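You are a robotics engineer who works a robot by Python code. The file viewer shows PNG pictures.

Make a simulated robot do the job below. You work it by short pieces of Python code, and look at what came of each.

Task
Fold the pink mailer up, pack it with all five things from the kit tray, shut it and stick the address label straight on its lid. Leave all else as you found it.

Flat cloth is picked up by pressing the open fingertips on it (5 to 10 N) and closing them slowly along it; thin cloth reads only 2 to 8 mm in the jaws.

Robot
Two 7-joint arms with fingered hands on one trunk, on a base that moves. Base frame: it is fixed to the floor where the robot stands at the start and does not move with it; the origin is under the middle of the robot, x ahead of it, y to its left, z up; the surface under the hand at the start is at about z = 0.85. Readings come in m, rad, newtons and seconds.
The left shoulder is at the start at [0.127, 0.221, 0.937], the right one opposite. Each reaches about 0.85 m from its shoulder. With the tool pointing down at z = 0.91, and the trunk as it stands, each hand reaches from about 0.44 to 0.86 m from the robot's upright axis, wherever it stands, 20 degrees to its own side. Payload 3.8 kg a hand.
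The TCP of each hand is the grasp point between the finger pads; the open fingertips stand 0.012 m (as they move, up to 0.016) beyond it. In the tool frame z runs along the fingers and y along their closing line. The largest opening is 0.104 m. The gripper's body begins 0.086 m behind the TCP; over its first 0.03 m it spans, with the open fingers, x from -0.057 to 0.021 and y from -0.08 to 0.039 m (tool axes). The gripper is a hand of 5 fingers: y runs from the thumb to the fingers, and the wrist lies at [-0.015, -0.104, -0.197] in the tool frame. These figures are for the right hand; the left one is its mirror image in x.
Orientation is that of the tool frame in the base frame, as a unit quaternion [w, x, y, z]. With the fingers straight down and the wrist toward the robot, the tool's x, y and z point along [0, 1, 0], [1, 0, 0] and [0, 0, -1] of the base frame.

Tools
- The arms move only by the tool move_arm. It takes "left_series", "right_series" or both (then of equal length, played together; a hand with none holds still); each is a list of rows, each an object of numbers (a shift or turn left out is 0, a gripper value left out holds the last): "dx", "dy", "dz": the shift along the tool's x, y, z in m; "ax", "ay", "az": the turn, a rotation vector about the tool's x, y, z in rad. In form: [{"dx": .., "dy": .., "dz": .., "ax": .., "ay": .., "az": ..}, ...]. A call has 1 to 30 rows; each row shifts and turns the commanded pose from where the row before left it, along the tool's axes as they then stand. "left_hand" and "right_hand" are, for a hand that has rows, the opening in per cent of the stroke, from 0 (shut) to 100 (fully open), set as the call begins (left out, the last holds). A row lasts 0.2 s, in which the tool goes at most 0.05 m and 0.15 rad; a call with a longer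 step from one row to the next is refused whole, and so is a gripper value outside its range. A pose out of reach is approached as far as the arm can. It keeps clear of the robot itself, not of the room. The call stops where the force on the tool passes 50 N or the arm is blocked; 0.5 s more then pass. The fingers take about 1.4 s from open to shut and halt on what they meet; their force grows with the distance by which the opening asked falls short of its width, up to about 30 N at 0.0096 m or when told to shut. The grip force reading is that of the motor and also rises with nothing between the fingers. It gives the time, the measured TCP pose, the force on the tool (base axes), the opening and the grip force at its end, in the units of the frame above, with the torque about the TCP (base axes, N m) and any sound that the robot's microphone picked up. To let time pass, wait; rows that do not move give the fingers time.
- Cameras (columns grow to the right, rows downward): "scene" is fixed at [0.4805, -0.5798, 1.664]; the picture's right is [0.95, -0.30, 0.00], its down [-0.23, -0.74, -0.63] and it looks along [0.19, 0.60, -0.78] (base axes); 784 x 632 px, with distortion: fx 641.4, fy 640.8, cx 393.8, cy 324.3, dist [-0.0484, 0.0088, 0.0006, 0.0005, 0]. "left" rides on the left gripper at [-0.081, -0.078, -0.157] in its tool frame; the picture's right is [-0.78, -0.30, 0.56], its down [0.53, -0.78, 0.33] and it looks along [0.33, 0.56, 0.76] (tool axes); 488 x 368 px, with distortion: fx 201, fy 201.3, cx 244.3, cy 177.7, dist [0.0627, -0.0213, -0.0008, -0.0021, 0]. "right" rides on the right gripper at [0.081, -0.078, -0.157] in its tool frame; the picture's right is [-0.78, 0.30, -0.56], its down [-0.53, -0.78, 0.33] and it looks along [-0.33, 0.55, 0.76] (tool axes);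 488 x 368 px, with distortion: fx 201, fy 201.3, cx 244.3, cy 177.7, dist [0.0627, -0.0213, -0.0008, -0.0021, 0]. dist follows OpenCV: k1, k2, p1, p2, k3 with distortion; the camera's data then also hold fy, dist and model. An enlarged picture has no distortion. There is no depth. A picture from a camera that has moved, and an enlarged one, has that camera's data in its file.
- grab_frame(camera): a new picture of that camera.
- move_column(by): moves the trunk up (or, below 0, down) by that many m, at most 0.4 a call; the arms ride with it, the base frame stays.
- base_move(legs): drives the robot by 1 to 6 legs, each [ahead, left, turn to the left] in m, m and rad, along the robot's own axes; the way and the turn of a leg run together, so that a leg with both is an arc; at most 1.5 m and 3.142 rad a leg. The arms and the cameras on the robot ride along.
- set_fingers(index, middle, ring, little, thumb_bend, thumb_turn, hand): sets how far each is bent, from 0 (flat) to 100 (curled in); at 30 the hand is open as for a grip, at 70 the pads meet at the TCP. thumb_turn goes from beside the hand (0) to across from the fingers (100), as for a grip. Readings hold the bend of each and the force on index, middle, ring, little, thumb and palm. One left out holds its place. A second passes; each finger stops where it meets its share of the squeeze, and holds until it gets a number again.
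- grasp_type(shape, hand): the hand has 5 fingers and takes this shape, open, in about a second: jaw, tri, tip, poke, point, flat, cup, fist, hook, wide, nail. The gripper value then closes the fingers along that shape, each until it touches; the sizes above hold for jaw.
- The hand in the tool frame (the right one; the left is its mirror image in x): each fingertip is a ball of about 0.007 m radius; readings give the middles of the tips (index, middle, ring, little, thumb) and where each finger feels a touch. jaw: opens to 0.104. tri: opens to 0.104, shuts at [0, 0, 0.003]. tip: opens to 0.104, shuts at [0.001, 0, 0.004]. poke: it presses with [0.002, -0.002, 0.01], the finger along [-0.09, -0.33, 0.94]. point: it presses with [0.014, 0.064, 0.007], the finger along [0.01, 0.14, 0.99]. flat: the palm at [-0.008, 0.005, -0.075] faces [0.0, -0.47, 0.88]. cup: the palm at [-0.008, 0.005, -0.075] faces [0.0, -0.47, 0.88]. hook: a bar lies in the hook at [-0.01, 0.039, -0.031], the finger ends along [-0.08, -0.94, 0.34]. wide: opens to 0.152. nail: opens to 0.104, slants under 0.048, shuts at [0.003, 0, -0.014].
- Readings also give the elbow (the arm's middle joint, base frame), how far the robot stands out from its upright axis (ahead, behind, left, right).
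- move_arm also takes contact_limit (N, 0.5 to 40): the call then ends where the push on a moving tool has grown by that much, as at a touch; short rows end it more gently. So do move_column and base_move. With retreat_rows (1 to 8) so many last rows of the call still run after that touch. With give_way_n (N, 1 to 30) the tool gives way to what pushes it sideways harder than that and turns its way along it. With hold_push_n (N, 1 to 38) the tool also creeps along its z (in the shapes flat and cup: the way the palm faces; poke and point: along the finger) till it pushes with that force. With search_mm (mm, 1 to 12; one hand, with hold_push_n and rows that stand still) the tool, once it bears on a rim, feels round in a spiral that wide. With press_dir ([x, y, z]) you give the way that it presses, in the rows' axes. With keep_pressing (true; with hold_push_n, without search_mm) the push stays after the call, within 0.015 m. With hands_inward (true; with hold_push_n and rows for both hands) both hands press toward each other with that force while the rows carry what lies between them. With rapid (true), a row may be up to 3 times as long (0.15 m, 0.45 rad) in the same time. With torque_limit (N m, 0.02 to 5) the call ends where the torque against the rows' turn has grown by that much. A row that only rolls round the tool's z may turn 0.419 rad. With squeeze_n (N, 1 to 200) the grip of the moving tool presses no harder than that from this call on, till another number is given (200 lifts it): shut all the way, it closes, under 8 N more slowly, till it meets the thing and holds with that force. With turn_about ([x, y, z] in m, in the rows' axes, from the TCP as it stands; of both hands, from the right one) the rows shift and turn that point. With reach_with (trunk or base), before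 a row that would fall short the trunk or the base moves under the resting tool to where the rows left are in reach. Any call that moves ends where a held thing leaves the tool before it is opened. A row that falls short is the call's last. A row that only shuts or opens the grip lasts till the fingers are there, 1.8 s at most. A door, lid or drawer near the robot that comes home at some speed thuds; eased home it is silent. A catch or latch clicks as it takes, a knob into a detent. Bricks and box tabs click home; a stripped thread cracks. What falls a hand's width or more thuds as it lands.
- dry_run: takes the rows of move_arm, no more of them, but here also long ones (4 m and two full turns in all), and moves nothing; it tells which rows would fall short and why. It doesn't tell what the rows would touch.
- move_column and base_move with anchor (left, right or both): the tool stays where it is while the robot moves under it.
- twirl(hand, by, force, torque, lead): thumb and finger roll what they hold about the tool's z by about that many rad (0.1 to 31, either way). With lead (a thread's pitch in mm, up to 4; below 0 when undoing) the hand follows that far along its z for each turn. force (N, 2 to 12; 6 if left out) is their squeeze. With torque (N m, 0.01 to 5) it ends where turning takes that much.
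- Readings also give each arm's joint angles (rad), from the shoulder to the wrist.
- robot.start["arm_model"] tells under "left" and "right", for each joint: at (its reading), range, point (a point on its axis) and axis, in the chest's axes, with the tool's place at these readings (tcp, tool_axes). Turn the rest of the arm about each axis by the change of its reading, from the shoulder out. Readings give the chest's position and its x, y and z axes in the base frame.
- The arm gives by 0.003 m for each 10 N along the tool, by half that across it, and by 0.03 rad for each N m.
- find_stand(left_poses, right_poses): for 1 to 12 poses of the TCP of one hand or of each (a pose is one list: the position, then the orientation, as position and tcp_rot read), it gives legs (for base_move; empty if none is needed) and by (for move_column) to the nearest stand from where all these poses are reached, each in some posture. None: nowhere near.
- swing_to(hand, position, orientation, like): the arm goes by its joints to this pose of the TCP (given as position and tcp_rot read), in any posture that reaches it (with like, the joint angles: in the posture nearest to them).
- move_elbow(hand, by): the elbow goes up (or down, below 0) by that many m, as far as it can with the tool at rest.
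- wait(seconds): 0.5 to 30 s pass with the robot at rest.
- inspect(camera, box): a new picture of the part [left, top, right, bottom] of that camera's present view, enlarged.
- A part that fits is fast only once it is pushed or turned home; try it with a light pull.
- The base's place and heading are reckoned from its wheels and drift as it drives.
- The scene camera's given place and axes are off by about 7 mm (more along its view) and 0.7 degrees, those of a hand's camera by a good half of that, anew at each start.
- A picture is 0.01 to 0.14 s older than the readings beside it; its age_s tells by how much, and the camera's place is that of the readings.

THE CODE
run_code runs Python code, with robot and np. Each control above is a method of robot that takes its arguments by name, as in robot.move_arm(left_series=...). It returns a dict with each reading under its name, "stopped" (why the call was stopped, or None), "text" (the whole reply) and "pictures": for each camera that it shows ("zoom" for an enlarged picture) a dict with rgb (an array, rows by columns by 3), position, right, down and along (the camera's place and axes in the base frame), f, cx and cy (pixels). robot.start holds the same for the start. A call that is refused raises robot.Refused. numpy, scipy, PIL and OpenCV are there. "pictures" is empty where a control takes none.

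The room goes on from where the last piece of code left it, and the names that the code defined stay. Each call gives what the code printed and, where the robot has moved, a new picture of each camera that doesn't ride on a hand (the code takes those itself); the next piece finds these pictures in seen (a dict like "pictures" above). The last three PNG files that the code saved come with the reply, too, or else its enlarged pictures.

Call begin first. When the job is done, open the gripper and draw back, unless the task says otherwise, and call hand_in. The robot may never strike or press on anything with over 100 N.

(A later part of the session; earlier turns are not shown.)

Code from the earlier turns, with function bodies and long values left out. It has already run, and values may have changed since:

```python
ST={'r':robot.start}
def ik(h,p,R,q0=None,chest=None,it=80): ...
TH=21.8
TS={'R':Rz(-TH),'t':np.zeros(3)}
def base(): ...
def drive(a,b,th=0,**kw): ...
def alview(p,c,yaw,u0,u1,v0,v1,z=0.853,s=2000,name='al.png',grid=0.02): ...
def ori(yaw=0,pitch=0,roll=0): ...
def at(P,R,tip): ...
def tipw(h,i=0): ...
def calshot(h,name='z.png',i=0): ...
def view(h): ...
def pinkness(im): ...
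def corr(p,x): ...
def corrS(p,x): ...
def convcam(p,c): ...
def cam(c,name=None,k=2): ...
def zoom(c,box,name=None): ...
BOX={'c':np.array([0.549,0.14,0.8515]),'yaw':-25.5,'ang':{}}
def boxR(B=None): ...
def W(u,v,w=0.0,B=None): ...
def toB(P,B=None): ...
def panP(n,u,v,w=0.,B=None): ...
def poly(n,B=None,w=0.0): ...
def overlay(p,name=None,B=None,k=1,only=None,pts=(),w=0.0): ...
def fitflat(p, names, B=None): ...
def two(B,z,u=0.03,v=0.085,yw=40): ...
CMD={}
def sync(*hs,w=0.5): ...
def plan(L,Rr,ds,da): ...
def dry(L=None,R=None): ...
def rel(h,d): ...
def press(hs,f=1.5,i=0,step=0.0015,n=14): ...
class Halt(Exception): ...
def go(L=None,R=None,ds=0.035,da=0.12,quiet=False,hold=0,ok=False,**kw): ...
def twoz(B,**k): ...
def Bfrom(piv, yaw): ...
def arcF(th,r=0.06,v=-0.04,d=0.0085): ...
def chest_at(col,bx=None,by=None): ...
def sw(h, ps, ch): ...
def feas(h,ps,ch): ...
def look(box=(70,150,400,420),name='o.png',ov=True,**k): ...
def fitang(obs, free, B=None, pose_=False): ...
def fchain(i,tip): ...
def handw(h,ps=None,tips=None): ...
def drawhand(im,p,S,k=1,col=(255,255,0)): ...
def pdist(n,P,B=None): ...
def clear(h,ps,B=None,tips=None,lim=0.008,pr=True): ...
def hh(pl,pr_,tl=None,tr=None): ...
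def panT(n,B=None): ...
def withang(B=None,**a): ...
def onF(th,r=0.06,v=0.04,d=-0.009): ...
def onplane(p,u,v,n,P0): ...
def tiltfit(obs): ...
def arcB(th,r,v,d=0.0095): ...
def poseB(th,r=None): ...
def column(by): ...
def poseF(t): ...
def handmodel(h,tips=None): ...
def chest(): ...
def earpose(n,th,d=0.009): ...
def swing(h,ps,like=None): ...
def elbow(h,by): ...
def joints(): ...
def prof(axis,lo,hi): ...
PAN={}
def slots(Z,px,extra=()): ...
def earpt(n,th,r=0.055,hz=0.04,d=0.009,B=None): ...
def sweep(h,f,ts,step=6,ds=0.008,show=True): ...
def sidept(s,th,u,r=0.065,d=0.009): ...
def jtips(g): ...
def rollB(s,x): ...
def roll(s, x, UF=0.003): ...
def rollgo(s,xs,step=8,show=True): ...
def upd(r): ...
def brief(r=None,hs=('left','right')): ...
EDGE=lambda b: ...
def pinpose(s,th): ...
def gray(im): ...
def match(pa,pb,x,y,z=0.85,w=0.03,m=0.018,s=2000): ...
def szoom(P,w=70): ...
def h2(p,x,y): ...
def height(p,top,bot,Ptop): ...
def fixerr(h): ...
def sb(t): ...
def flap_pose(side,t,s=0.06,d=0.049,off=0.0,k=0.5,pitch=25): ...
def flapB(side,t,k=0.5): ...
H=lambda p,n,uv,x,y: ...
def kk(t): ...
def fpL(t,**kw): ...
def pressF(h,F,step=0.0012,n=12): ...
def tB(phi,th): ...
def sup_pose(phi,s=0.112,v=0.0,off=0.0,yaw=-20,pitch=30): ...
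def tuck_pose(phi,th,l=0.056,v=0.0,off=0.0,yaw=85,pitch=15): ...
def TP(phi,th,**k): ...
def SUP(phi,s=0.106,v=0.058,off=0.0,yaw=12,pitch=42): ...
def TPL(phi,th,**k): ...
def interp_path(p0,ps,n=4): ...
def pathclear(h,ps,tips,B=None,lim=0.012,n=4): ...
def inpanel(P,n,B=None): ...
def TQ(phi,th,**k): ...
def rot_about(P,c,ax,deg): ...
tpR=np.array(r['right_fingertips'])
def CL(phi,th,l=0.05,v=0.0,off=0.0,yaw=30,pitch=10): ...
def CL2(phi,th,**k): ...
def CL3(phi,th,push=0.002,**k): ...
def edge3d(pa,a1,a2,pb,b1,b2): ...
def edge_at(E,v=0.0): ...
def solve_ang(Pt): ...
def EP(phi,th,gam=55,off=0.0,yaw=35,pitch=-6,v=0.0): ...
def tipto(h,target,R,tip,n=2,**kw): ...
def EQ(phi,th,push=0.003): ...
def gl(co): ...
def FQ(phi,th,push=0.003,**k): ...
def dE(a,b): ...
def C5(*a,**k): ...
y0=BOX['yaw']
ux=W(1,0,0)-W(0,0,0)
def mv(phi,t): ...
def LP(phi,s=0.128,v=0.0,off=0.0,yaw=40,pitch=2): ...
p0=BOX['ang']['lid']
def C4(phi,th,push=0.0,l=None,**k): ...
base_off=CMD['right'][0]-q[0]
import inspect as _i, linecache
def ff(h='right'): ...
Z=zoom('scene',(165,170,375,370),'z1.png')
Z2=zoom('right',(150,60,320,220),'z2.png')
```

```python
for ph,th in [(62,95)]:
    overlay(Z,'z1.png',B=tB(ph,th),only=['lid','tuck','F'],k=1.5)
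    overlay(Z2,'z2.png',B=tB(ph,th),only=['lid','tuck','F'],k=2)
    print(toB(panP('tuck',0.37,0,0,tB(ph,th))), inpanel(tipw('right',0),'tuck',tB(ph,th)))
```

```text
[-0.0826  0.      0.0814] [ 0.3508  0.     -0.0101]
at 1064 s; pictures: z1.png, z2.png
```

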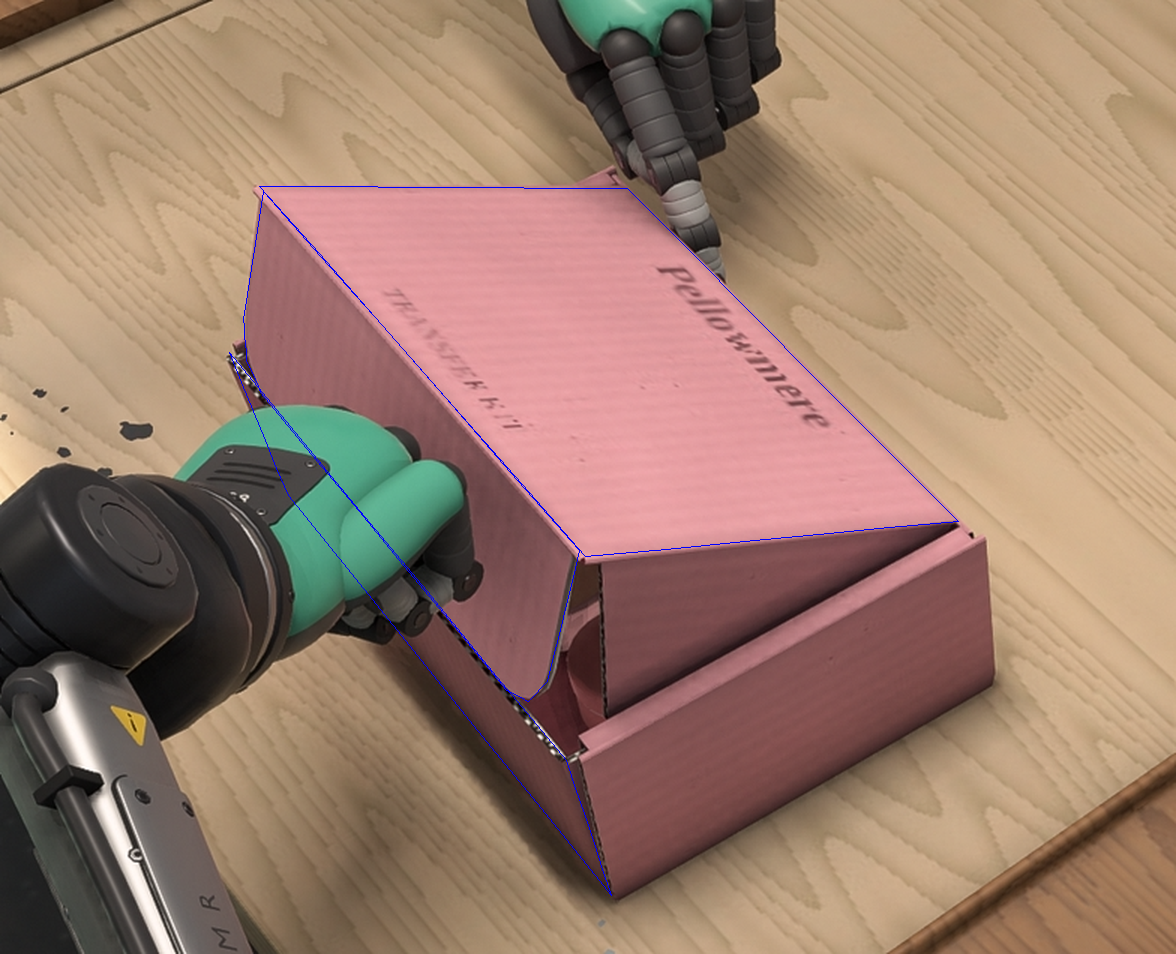

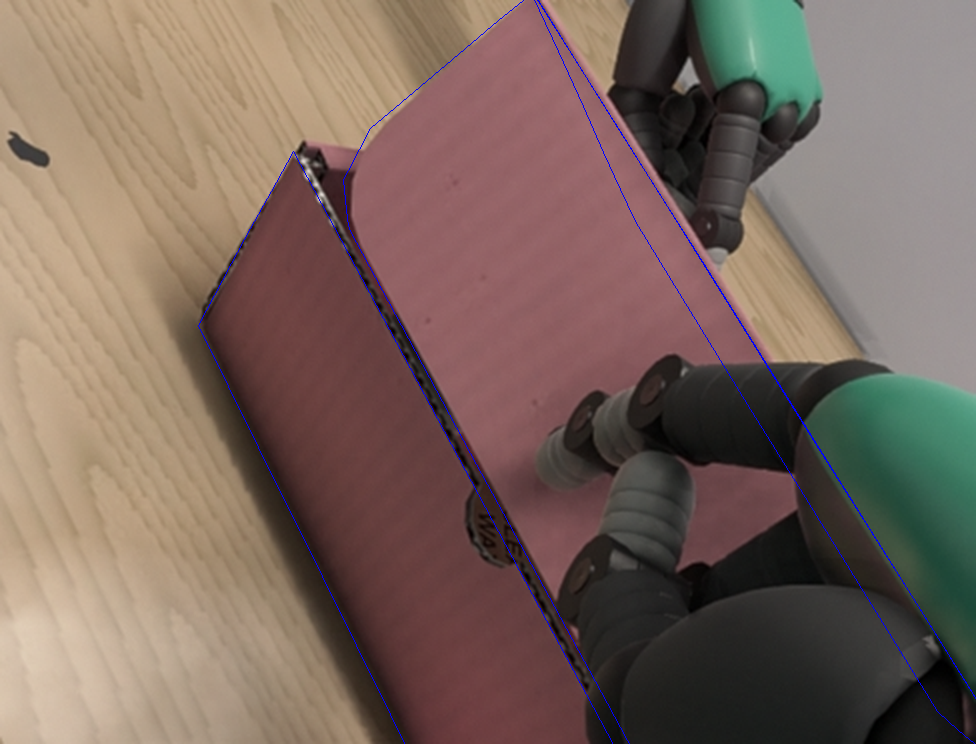

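```python
def mvR(du,dw,dv=0,ds=0.003,**k):
    P,R=CMD['right'][:2]
    go(R=(P+boxR(BOX)@np.array([du,dv,dw]),R),ds=ds,quiet=True,hold=2,**k)
    print(toB(tipw('right',0)).round(4),ff(),ff('left')[0])
mvR(0.0045,-0.0007)
Z=zoom('scene',(165,170,375,370));Z2=zoom('right',(150,60,320,220))
def ov(ph,th):
    overlay(Z,'z1.png',B=tB(ph,th),only=['lid','tuck','F'],k=1.5)
    overlay(Z2,'z2.png',B=tB(ph,th),only=['lid','tuck','F'],k=2)
    print('edge',toB(panP('tuck',0.37,0,0,tB(ph,th))).round(4),'tip in tuck', inpanel(tipw('right',0),'tuck',tB(ph,th)).round(4))
ov(62,101)
```

```text
[-0.0799 -0.001   0.1036] (array([2.3, 0.1, 0.1, 0. , 0.1, 0. ]), array([-1.7, -1. ,  0.4])) [1.2 0.  0.  0.  0.  0. ]
edge [-0.0758  0.      0.0789] tip in tuck [ 0.3476 -0.001  -0.0111]
at 1065 s; pictures: scene, z1.png, z2.png
```

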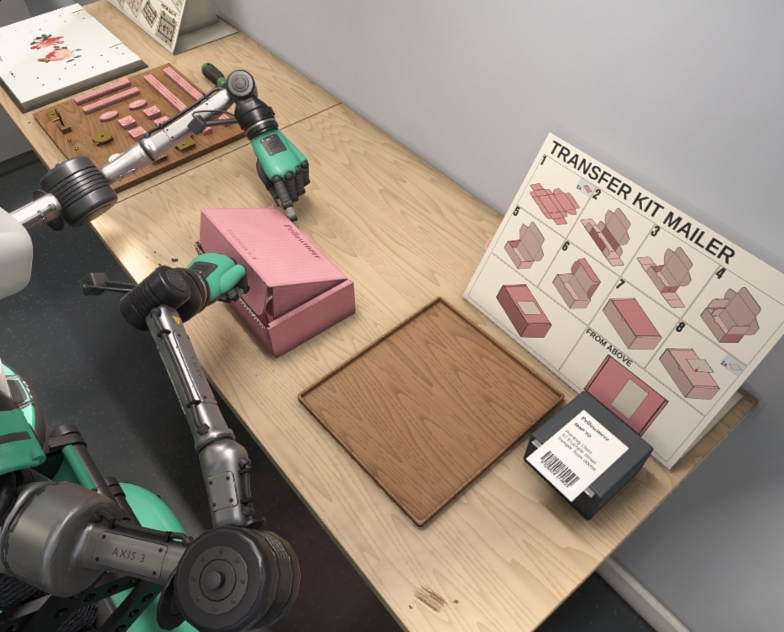

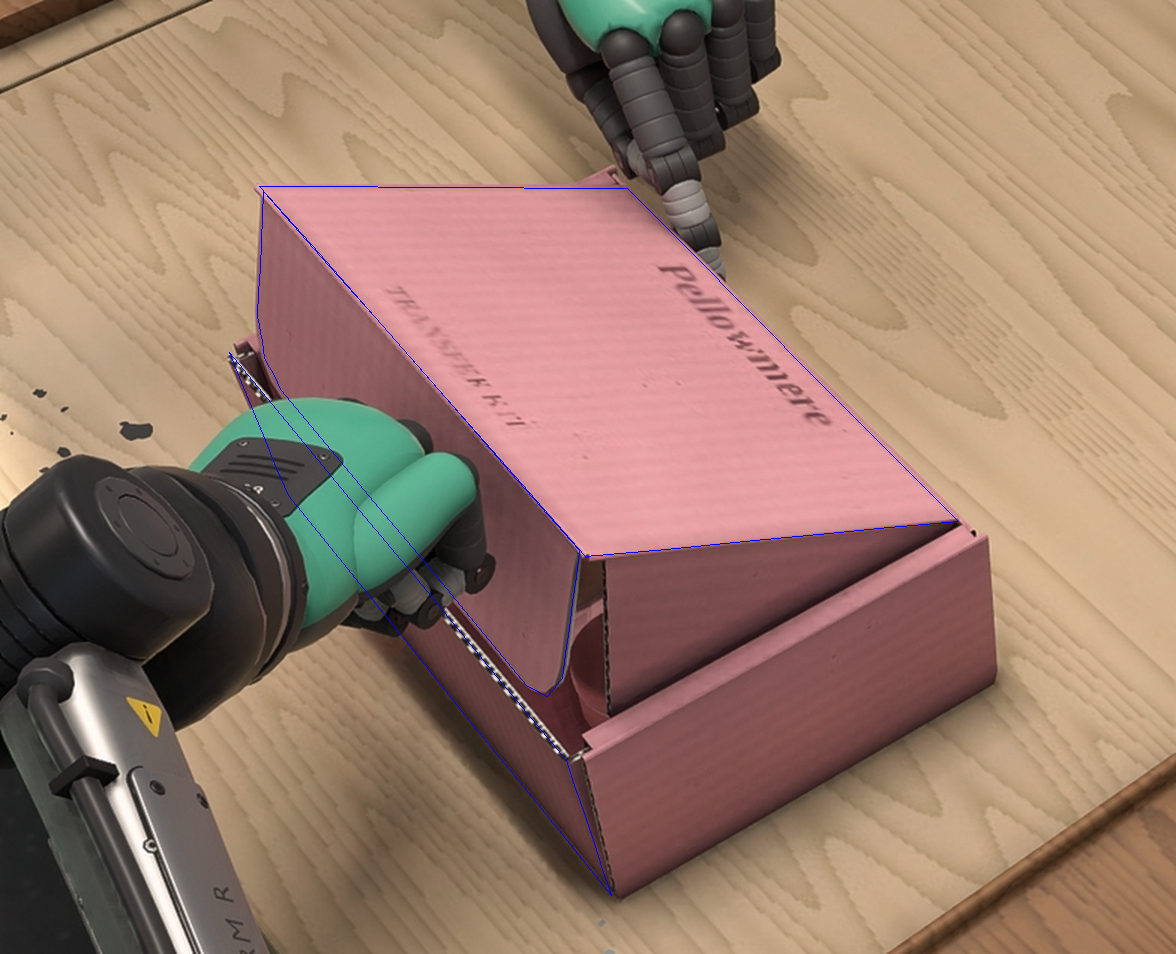

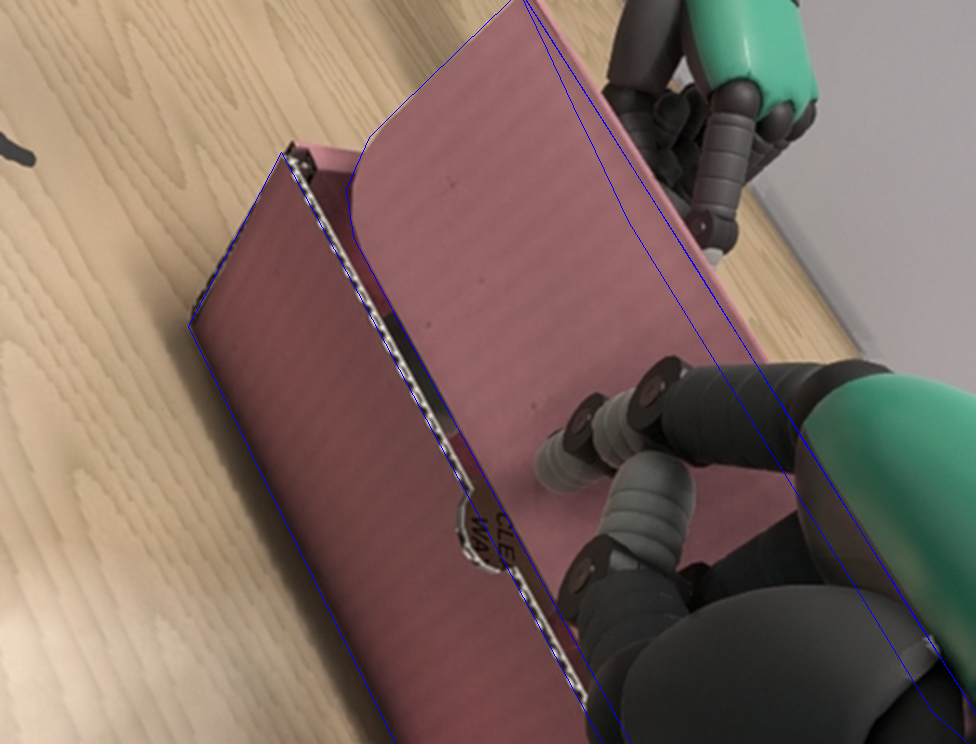

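```python
def arcR(dphi,dr=0.0,n=3):
    t=toB(tipw('right',0)); hx=np.array([0.0766,0.0746]); r=np.array([t[0],t[2]])-hx
    P,R=CMD['right'][:2]; out=[]
    for k in range(1,n+1):
        a=np.radians(dphi*k/n); M=np.array([[np.cos(a),-np.sin(a)],[np.sin(a),np.cos(a)]])
        d=(M@r)*(1+dr*k/n/np.linalg.norm(r))-r
        out.append((P+boxR(BOX)@np.array([d[0],0,d[1]]),R))
    go(R=out,ds=0.004,quiet=True,hold=2)
    print(toB(tipw('right',0)).round(4),ff(),ff('left')[0])
arcR(5,0.0005)
Z=zoom('scene',(165,170,375,370));Z2=zoom('right',(150,60,320,220))
ov(67,100)
```

```text
[-0.0826  0.0016  0.0891] (array([2. , 0. , 0. , 0.1, 0. , 0. ]), array([-1.8, -0.9,  1. ])) [1.  0.1 0.  0.1 0.  0.1]
edge [-0.0768  0.      0.0659] tip in tuck [ 0.3487  0.0016 -0.0109]
at 1067 s; pictures: scene, z1.png, z2.png
```

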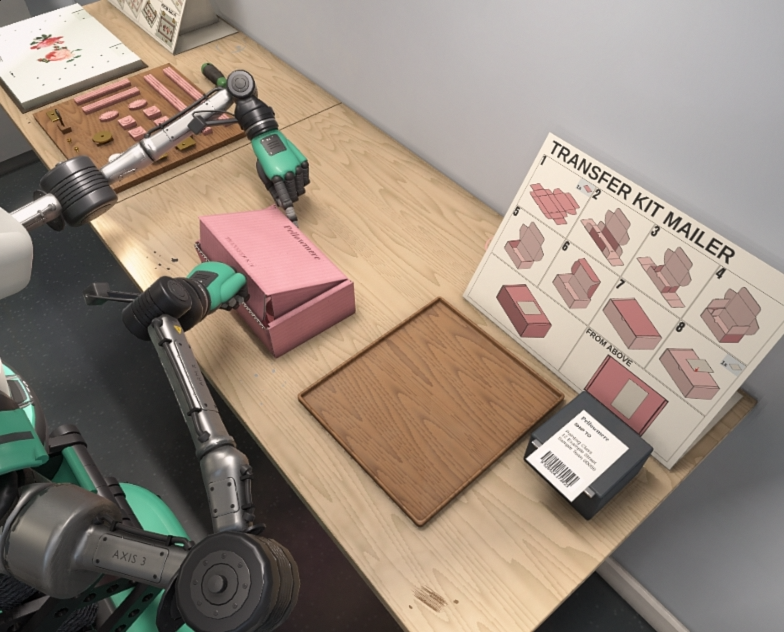

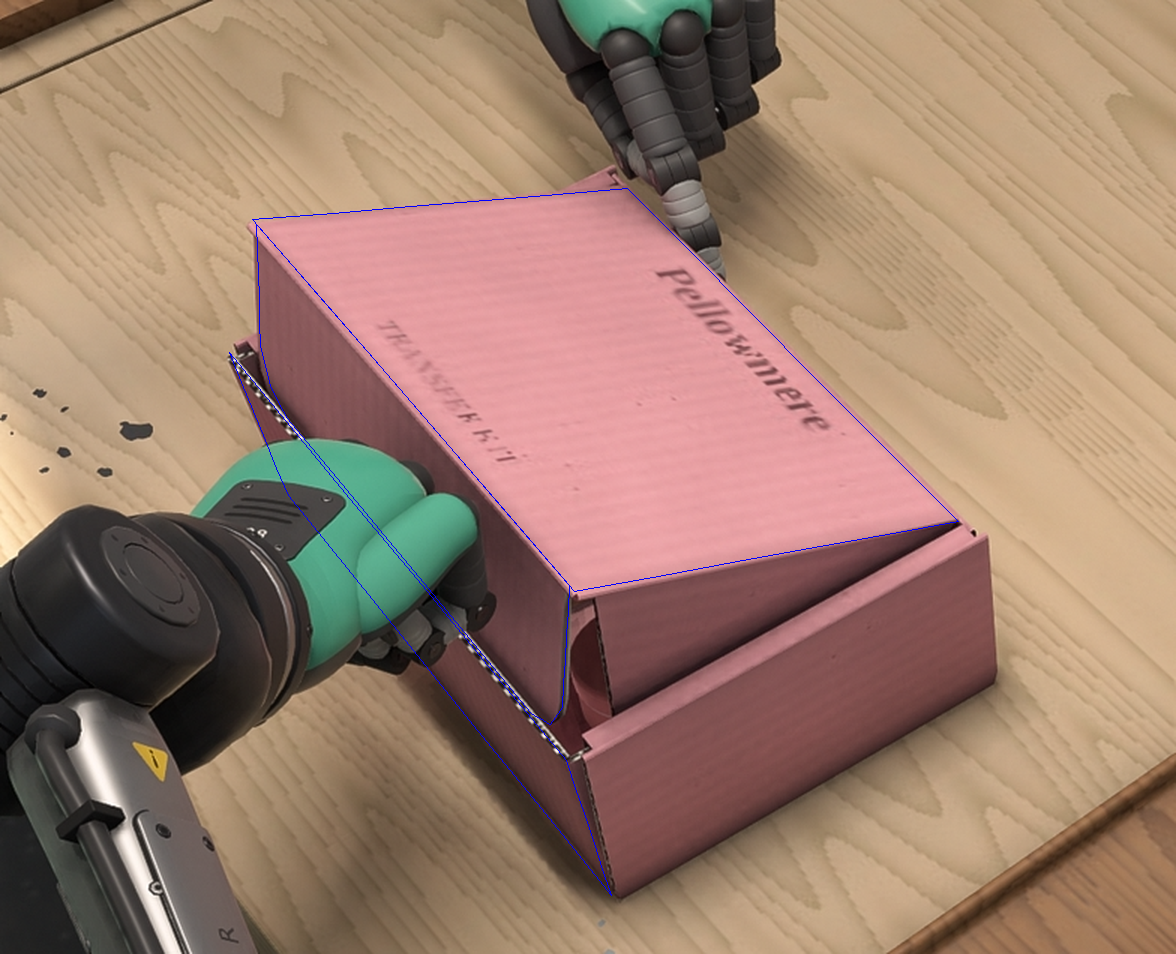

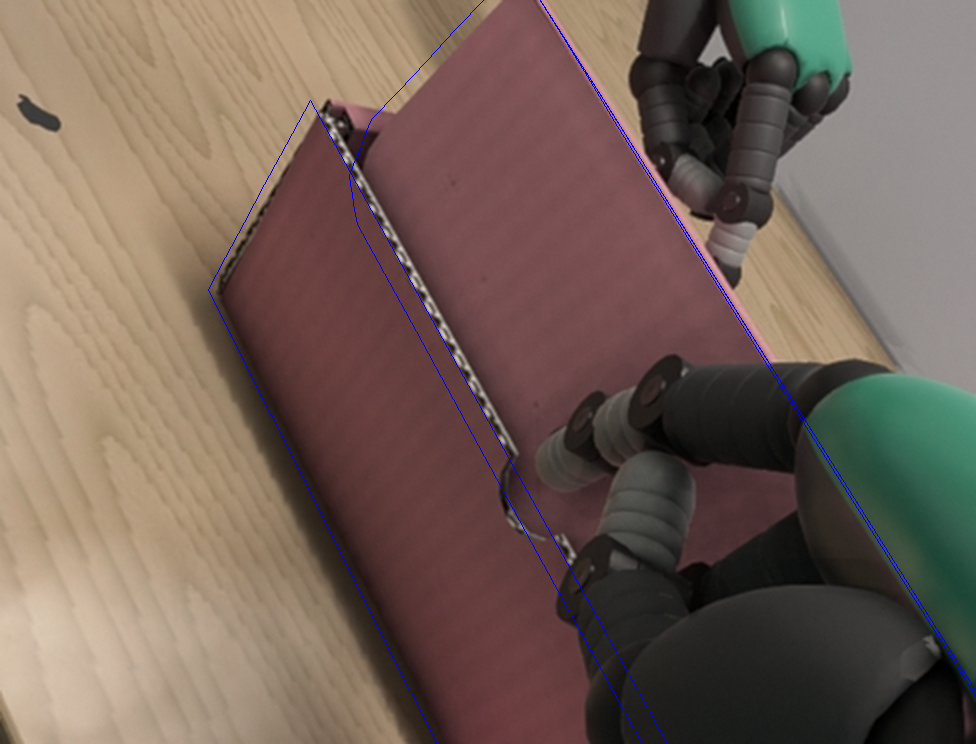

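```python
arcR(4.3,0.0003)
Z=zoom('scene',(165,170,375,370));Z2=zoom('right',(150,60,320,220))
ov(72,99)
```

```text
[-0.0813  0.002   0.0776] (array([1.8, 0. , 0.1, 0.1, 0. , 0. ]), array([-1.5, -1.1,  0.6])) [0.9 0.  0.  0.  0.  0. ]
edge [-0.0767 -0.      0.0527] tip in tuck [ 0.3461  0.002  -0.0085]
at 1069 s; pictures: scene, z1.png, z2.png
```

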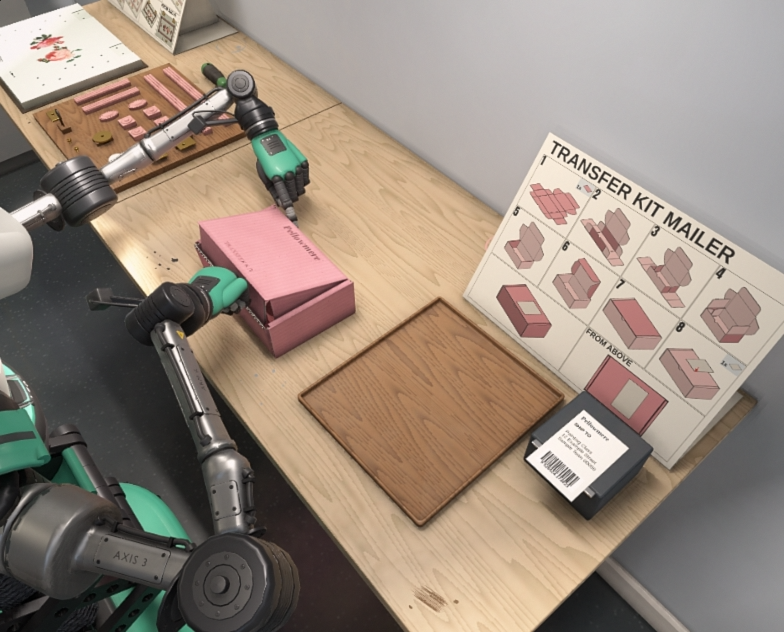

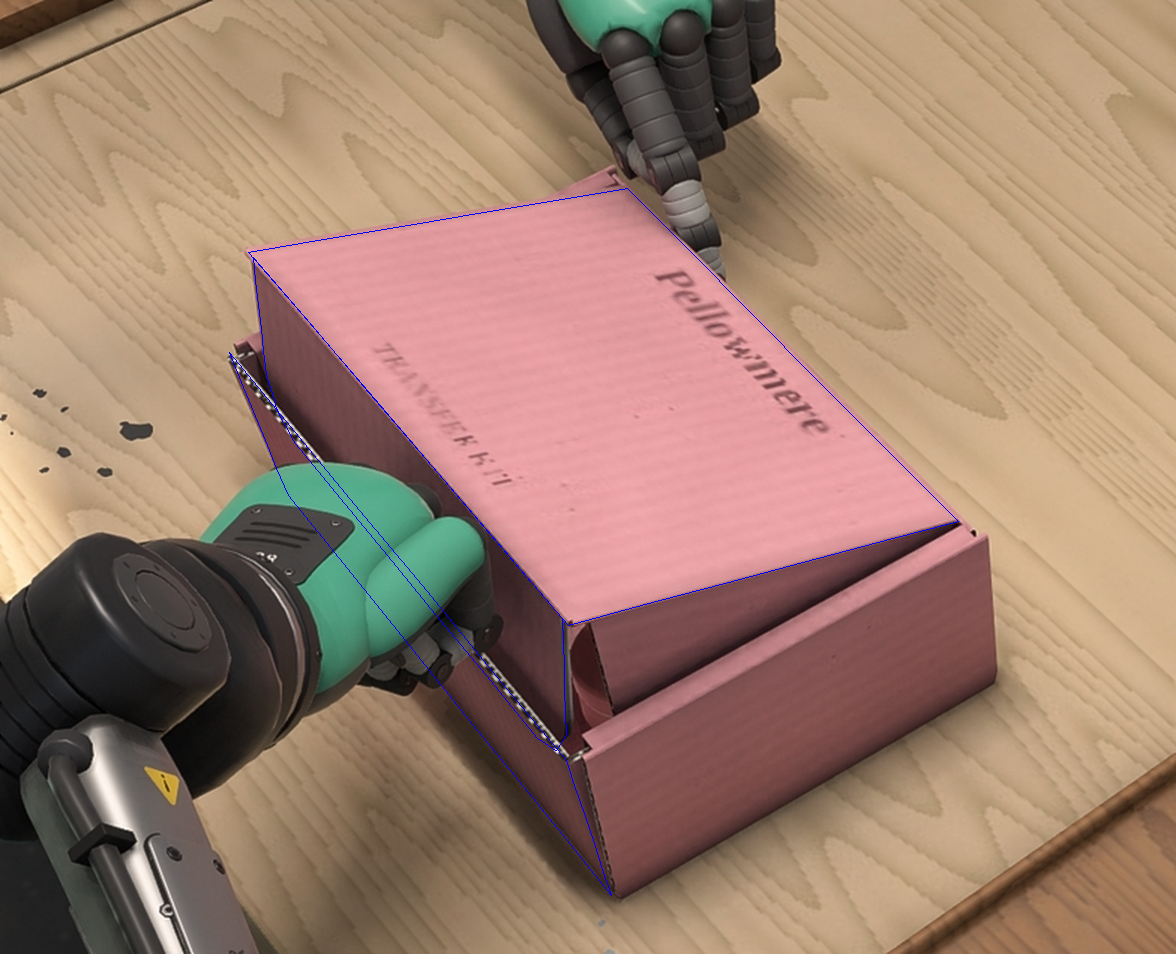

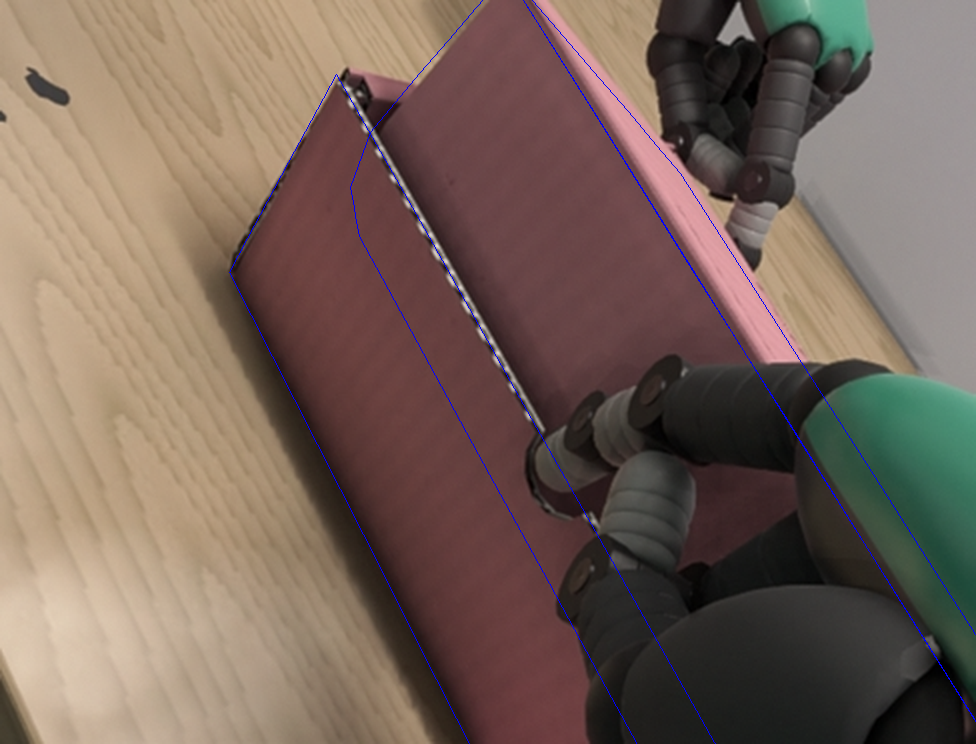

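```python
mvR(0,-0.0045,dv=-0.002)
mvR(-0.003,0,ds=0.001)
mvR(-0.004,0,ds=0.001)
Z=zoom('scene',(165,170,375,370));Z2=zoom('right',(150,60,320,220))
ov(73,97)
```

```text
[-0.0814  0.0001  0.073 ] (array([1.8, 0. , 0.1, 0. , 0.1, 0.1]), array([-2.1,  0.3,  0.5])) [1.  0.  0.  0.1 0.  0. ]
[-0.0834 -0.0023  0.0712] (array([0. , 0. , 0.1, 0. , 0.1, 0. ]), array([-0.4,  0.3,  0.1])) [0.8 0.  0.  0.1 0.  0. ]
[-0.0873 -0.0019  0.0708] (array([0. , 0. , 0. , 0. , 0.1, 0.1]), array([ 0. ,  0.2, -0. ])) [0.7 0.  0.  0.  0.1 0.1]
edge [-0.0786 -0.      0.0504] tip in tuck [ 0.3514 -0.0019 -0.0121]
at 1072 s; pictures: scene, z1.png, z2.png
```

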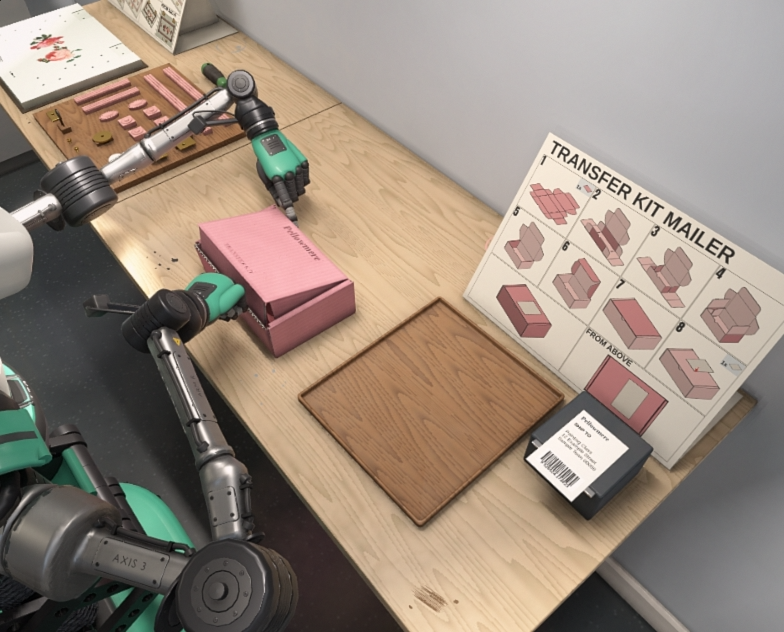

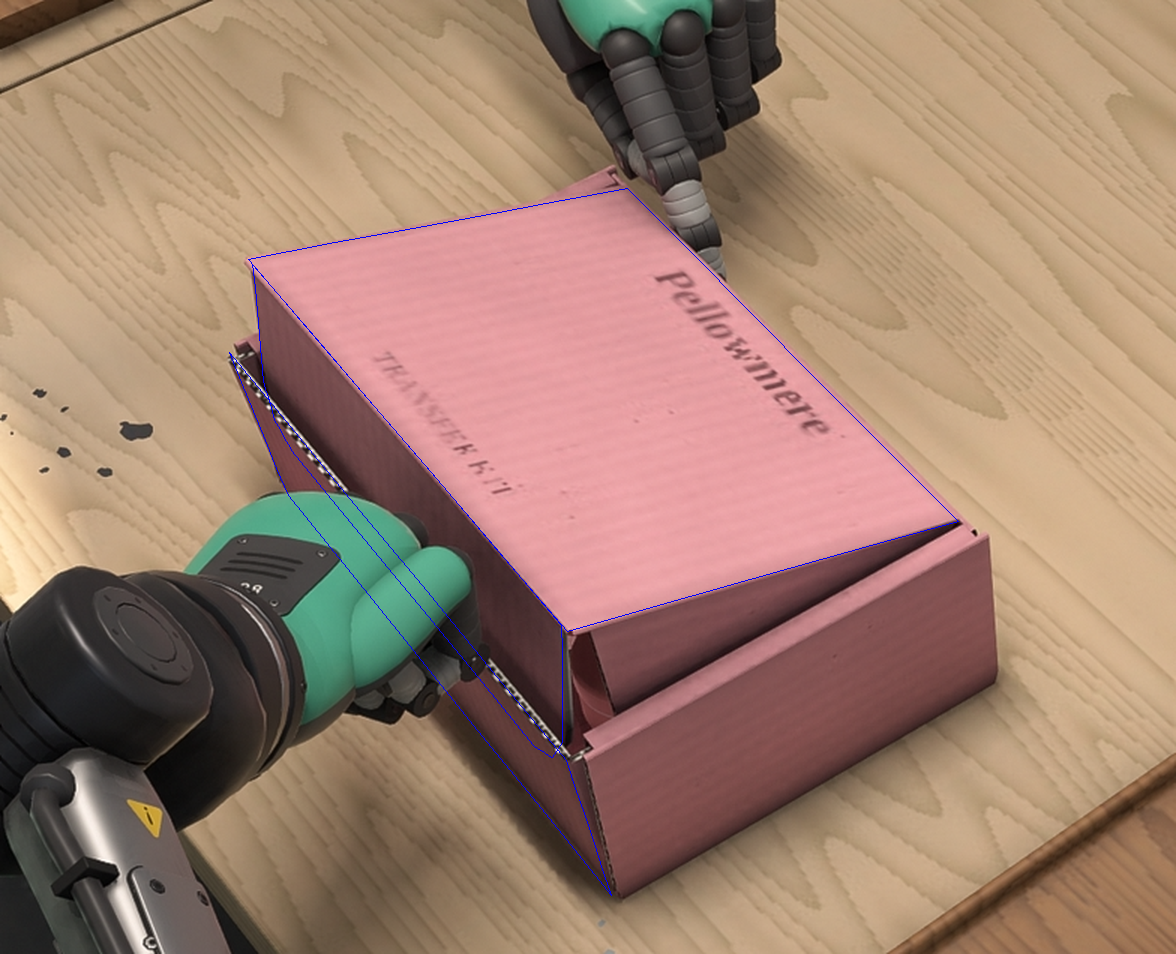

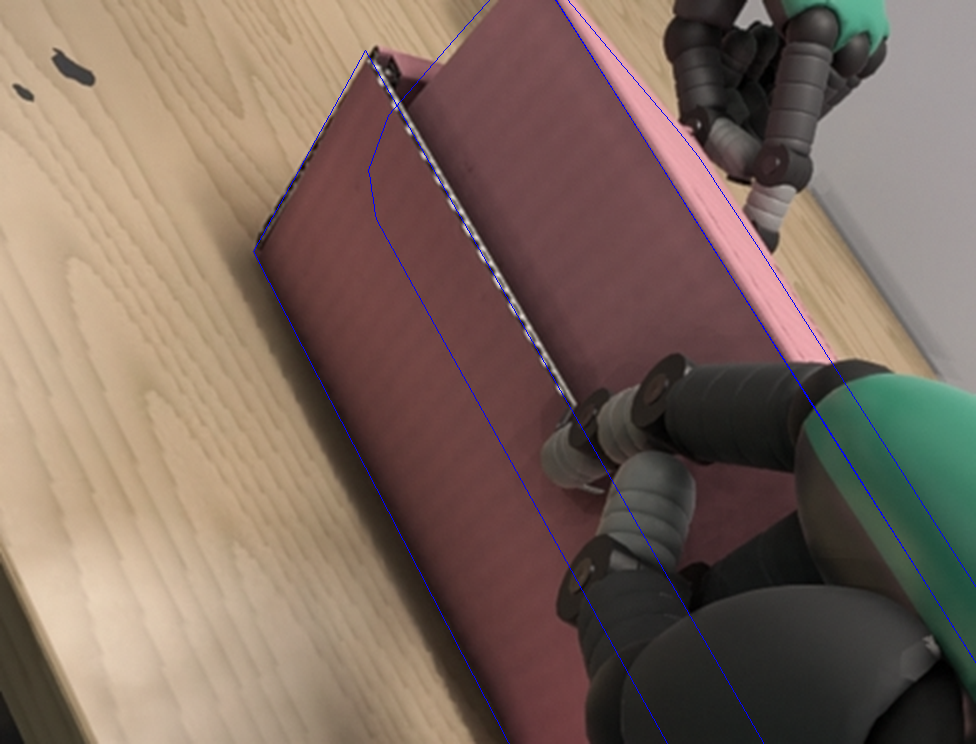

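```python
P,R=CMD['right'][:2]
a=(P-ux*0.018,R)
T=LP(73,off=0.010)
b=(np.array([a[0][0],a[0][1],T[0][2]+0.008]),R)
c=(T[0]+np.array([0,0,0.008]),T[1])
go(R=[a,b,c,T],ds=0.02,quiet=True)
print(toB(tipw('right',0)).round(4),ff(),ff('left')[0])
Z=zoom('scene',(165,170,375,370));Z2=zoom('right',(150,60,320,220))
ov(73,97)
```

```text
[1073] right hand out of reach, approached as far as the arm can: row 1 (row 1: joint 4 at its end (1 is at the shoulder); short by 0.007 m and 0.0 rad)
Traceback (most recent call last):
  File "code226", line 6, in <module>
    go(R=[a,b,c,T],ds=0.02,quiet=True)
    ~~^^^^^^^^^^^^^^^^^^^^^^^^^^^^^^^^
  File "code24", line 9, in go
    r=upd(robot.move_arm(**a,**kw))
  File "code87", line 7, in upd
    return _upd(r)
  File "code12", line 13, in upd
    o[h+'_position']=T['R']@np.array(r[h+'_position'])+T['t']
                     ~^^^^^
TypeError: tuple indices must be integers or slices, not str
at 1073 s; pictures: scene
```

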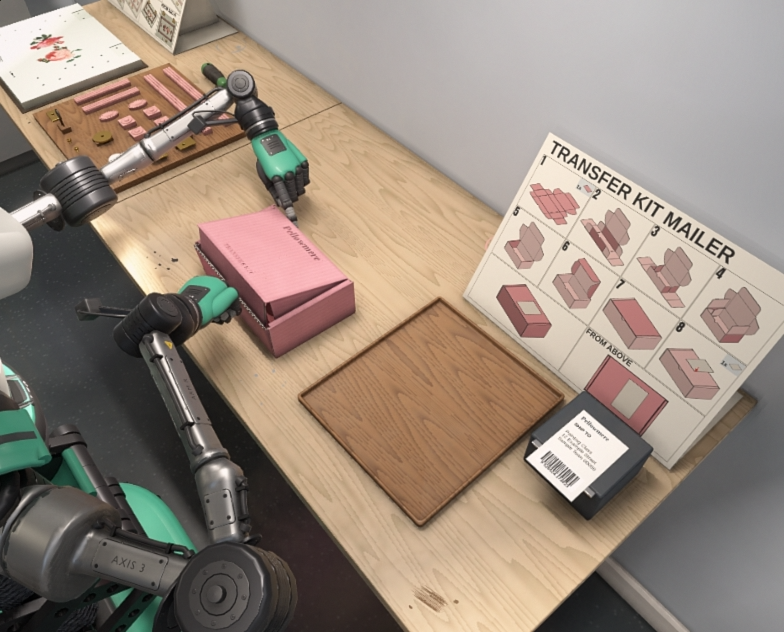

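```python
T={'R':TS['R'].copy(),'t':np.zeros(3)}
print(TH, T)
print(ST['raw']['text'][:600])
upd(ST['raw']); sync('right')
print(toB(tipw('right',0)).round(4),ff(),ff('left')[0]); print(joints())
Z=zoom('scene',(165,170,375,370));Z2=zoom('right',(150,60,320,220))
ov(73,97)
```

```text
21.8 {'R': array([[ 0.9285,  0.3714,  0.    ],
       [-0.3714,  0.9285, -0.    ],
       [-0.    ,  0.    ,  1.    ]]), 't': array([0., 0., 0.])}
time: 1072.6
left_position: [0.5562, 0.3389, 0.8937]
left_tcp_rot: [0.105, 0.983, 0.148, 0.017]
left_wrist_force: [-1.0, -0.6, 0.8]
left_moment: [0.03, 0.02, 0.03]
left_finger_gap: 0.0271
left_finger_force: 0.5
left_shape: fingers
left_bend: [29.0, 100.0, 100.0, 100.0, 100.0, 93.0]
left_finger forces: [0.5, 0.0, 0.0, 0.0, 0.0, 0.0]
left_fingertips: [[-0.0134, 0.0618, -0.0002], [0.0097, -0.0071, -0.0571], [0.0246, -0.0096, -0.0615], [0.0369, -0.0098, -0.0669], [-0.0109, 0.036, -0.0341]]
left_touch: [[-0.0207, 0.0612, -0.0168], -, -, -, -]
left_joint angles: [1.705, 0.293, -0.703, 0.668, 1.66, -
  [1073] right hand out of reach, approached as far as the arm can: row 1 (row 1: joint 4 at its end (1 is at the shoulder); short by 0.007 m and 0.0 rad)
[-0.0981 -0.0016  0.0709] (array([0. , 0. , 0.1, 0.1, 0. , 0. ]), array([ 0. , -0.1, -0.2])) [0.4 0.  0.1 0.  0.1 0. ]
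left [1.705, 0.293, -0.703, 0.668, 1.66, -1.721, -1.286] [0.35   0.2803 0.9816]
right [1.993, 1.114, -1.375, 2.512, 1.232, -1.107, 0.857] [ 0.2295 -0.4832  1.0339]
None
edge [-0.0786 -0.      0.0504] tip in tuck [ 0.3532 -0.0016 -0.0227]
at 1073 s; pictures: scene, z1.png, z2.png
```

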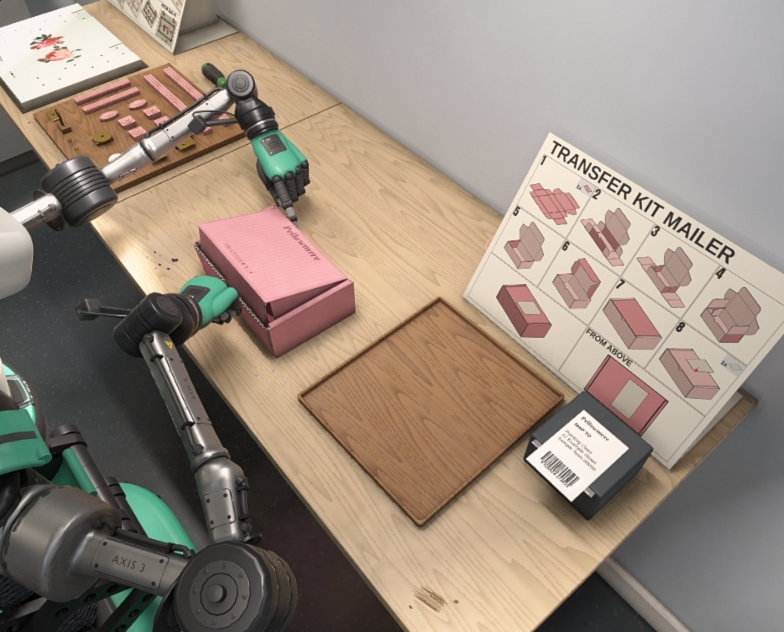

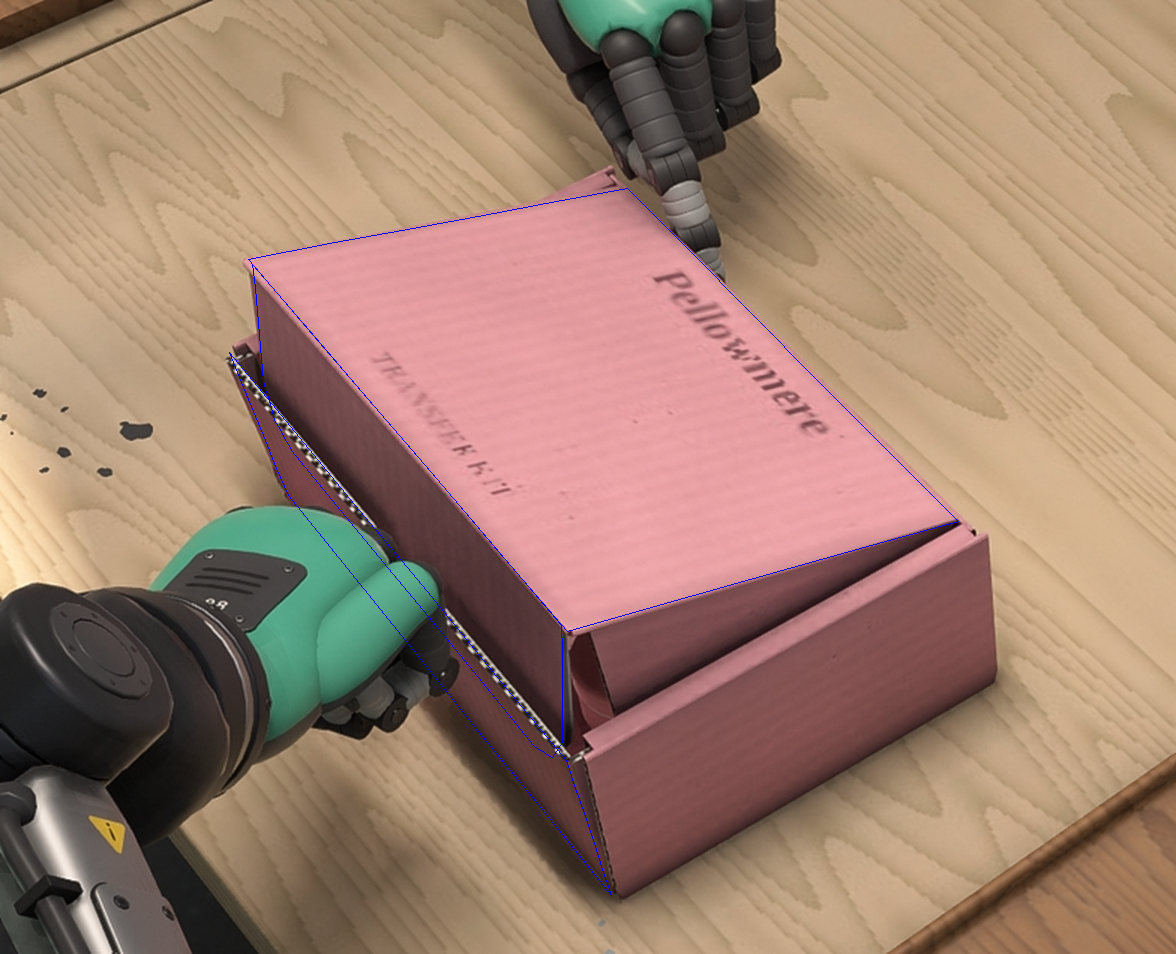

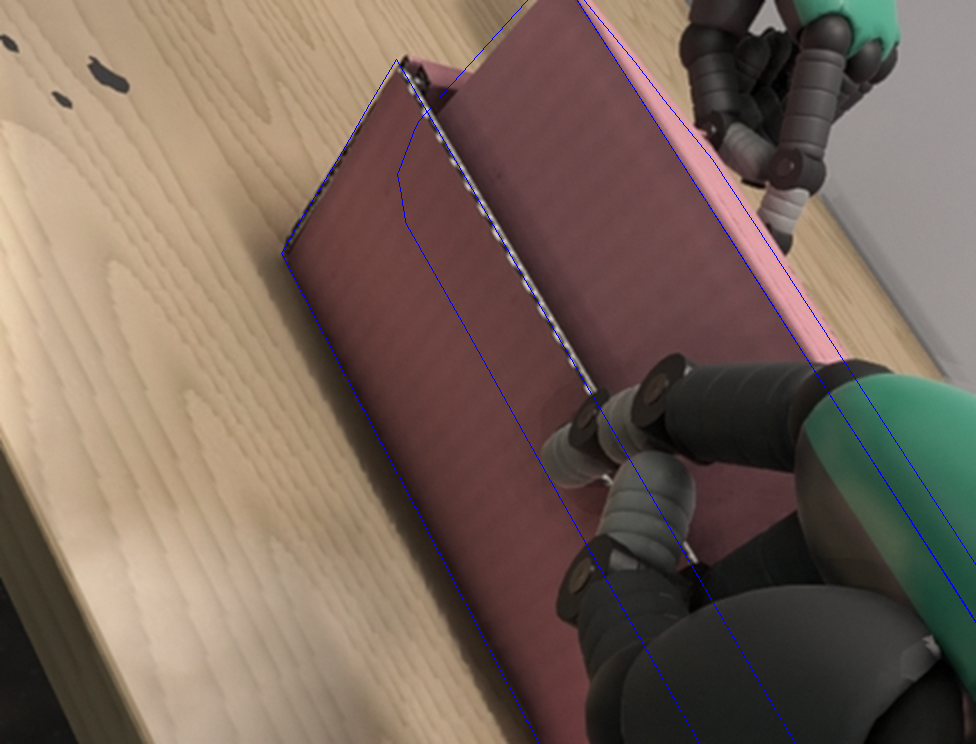

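```python
TP=LP(73,off=0.010)
R1=ori(y0+34,6)
pa=at(W(-0.094,0,0.090),ori(y0+37,10),tpR[0])
pb=at(W(-0.088,0,0.128),R1,tpR[0])
pc=at(W(-0.065,0,0.140),ori(y0+38,3),tpR[0])
print(toB(TP[0]+TP[1]@tpR[0]))
print(dry(None,[pa,pb,pc,TP,LP(80),LP(91)]))
```

```text
[-0.0404 -0.      0.1297]
every row is in reach
right fingertips at the last pose, as now bent (base frame): [[0.457, 0.166, 0.934], [0.443, 0.092, 0.989], [0.454, 0.082, 0.993], [0.465, 0.076, 0.998], [0.447, 0.14, 0.967]]
{'stopped': None, 'text': 'every row is in reach\nright fingertips at the last pose, as now bent (base frame): [[0.457, 0.166, 0.934], [0.443, 0.092, 0.989], [0.454, 0.082, 0.993], [0.465, 0.076, 0.998], [0.447, 0.14, 0.967]]', 'every row is in reach': '', 'right fingertips at the last pose, as now bent (base frame)': [[0.457, 0.166, 0.934], [0.443, 0.092, 0.989], [0.454, 0.082, 0.993], [0.465, 0.076, 0.998], [0.447, 0.14, 0.967]], 'pictures': {}}
at 1073 s; pictures: scene
```

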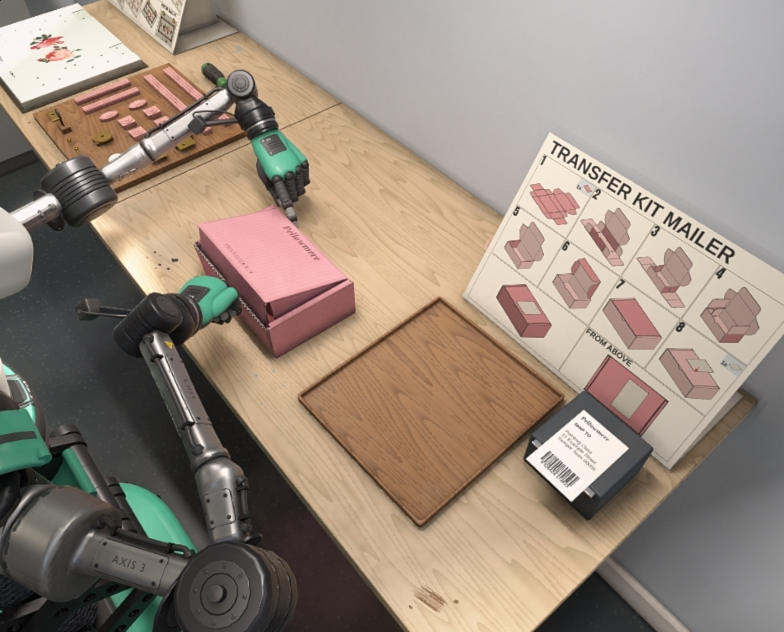

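```python
pathclear('right',[pa,pb,pc,TP],tpR,B=tB(73,97),lim=0.006)
go(R=[pa,pb,pc,TP],ds=0.02,quiet=True)
print(toB(tipw('right',0)).round(4),ff(),ff('left')[0])
Z=zoom('scene',(165,170,375,370));Z2=zoom('right',(150,60,320,220))
ov(73,97)
```

```text
[-0.0446 -0.0001  0.1308] (array([0.1, 0. , 0. , 0.1, 0.1, 0.1]), array([1.4, 0.3, 1.3])) [0.  0.1 0.  0.  0.1 0. ]
edge [-0.0786 -0.      0.0504] tip in tuck [ 0.2849 -0.0001  0.0195]
at 1075 s; pictures: scene, z1.png, z2.png
```

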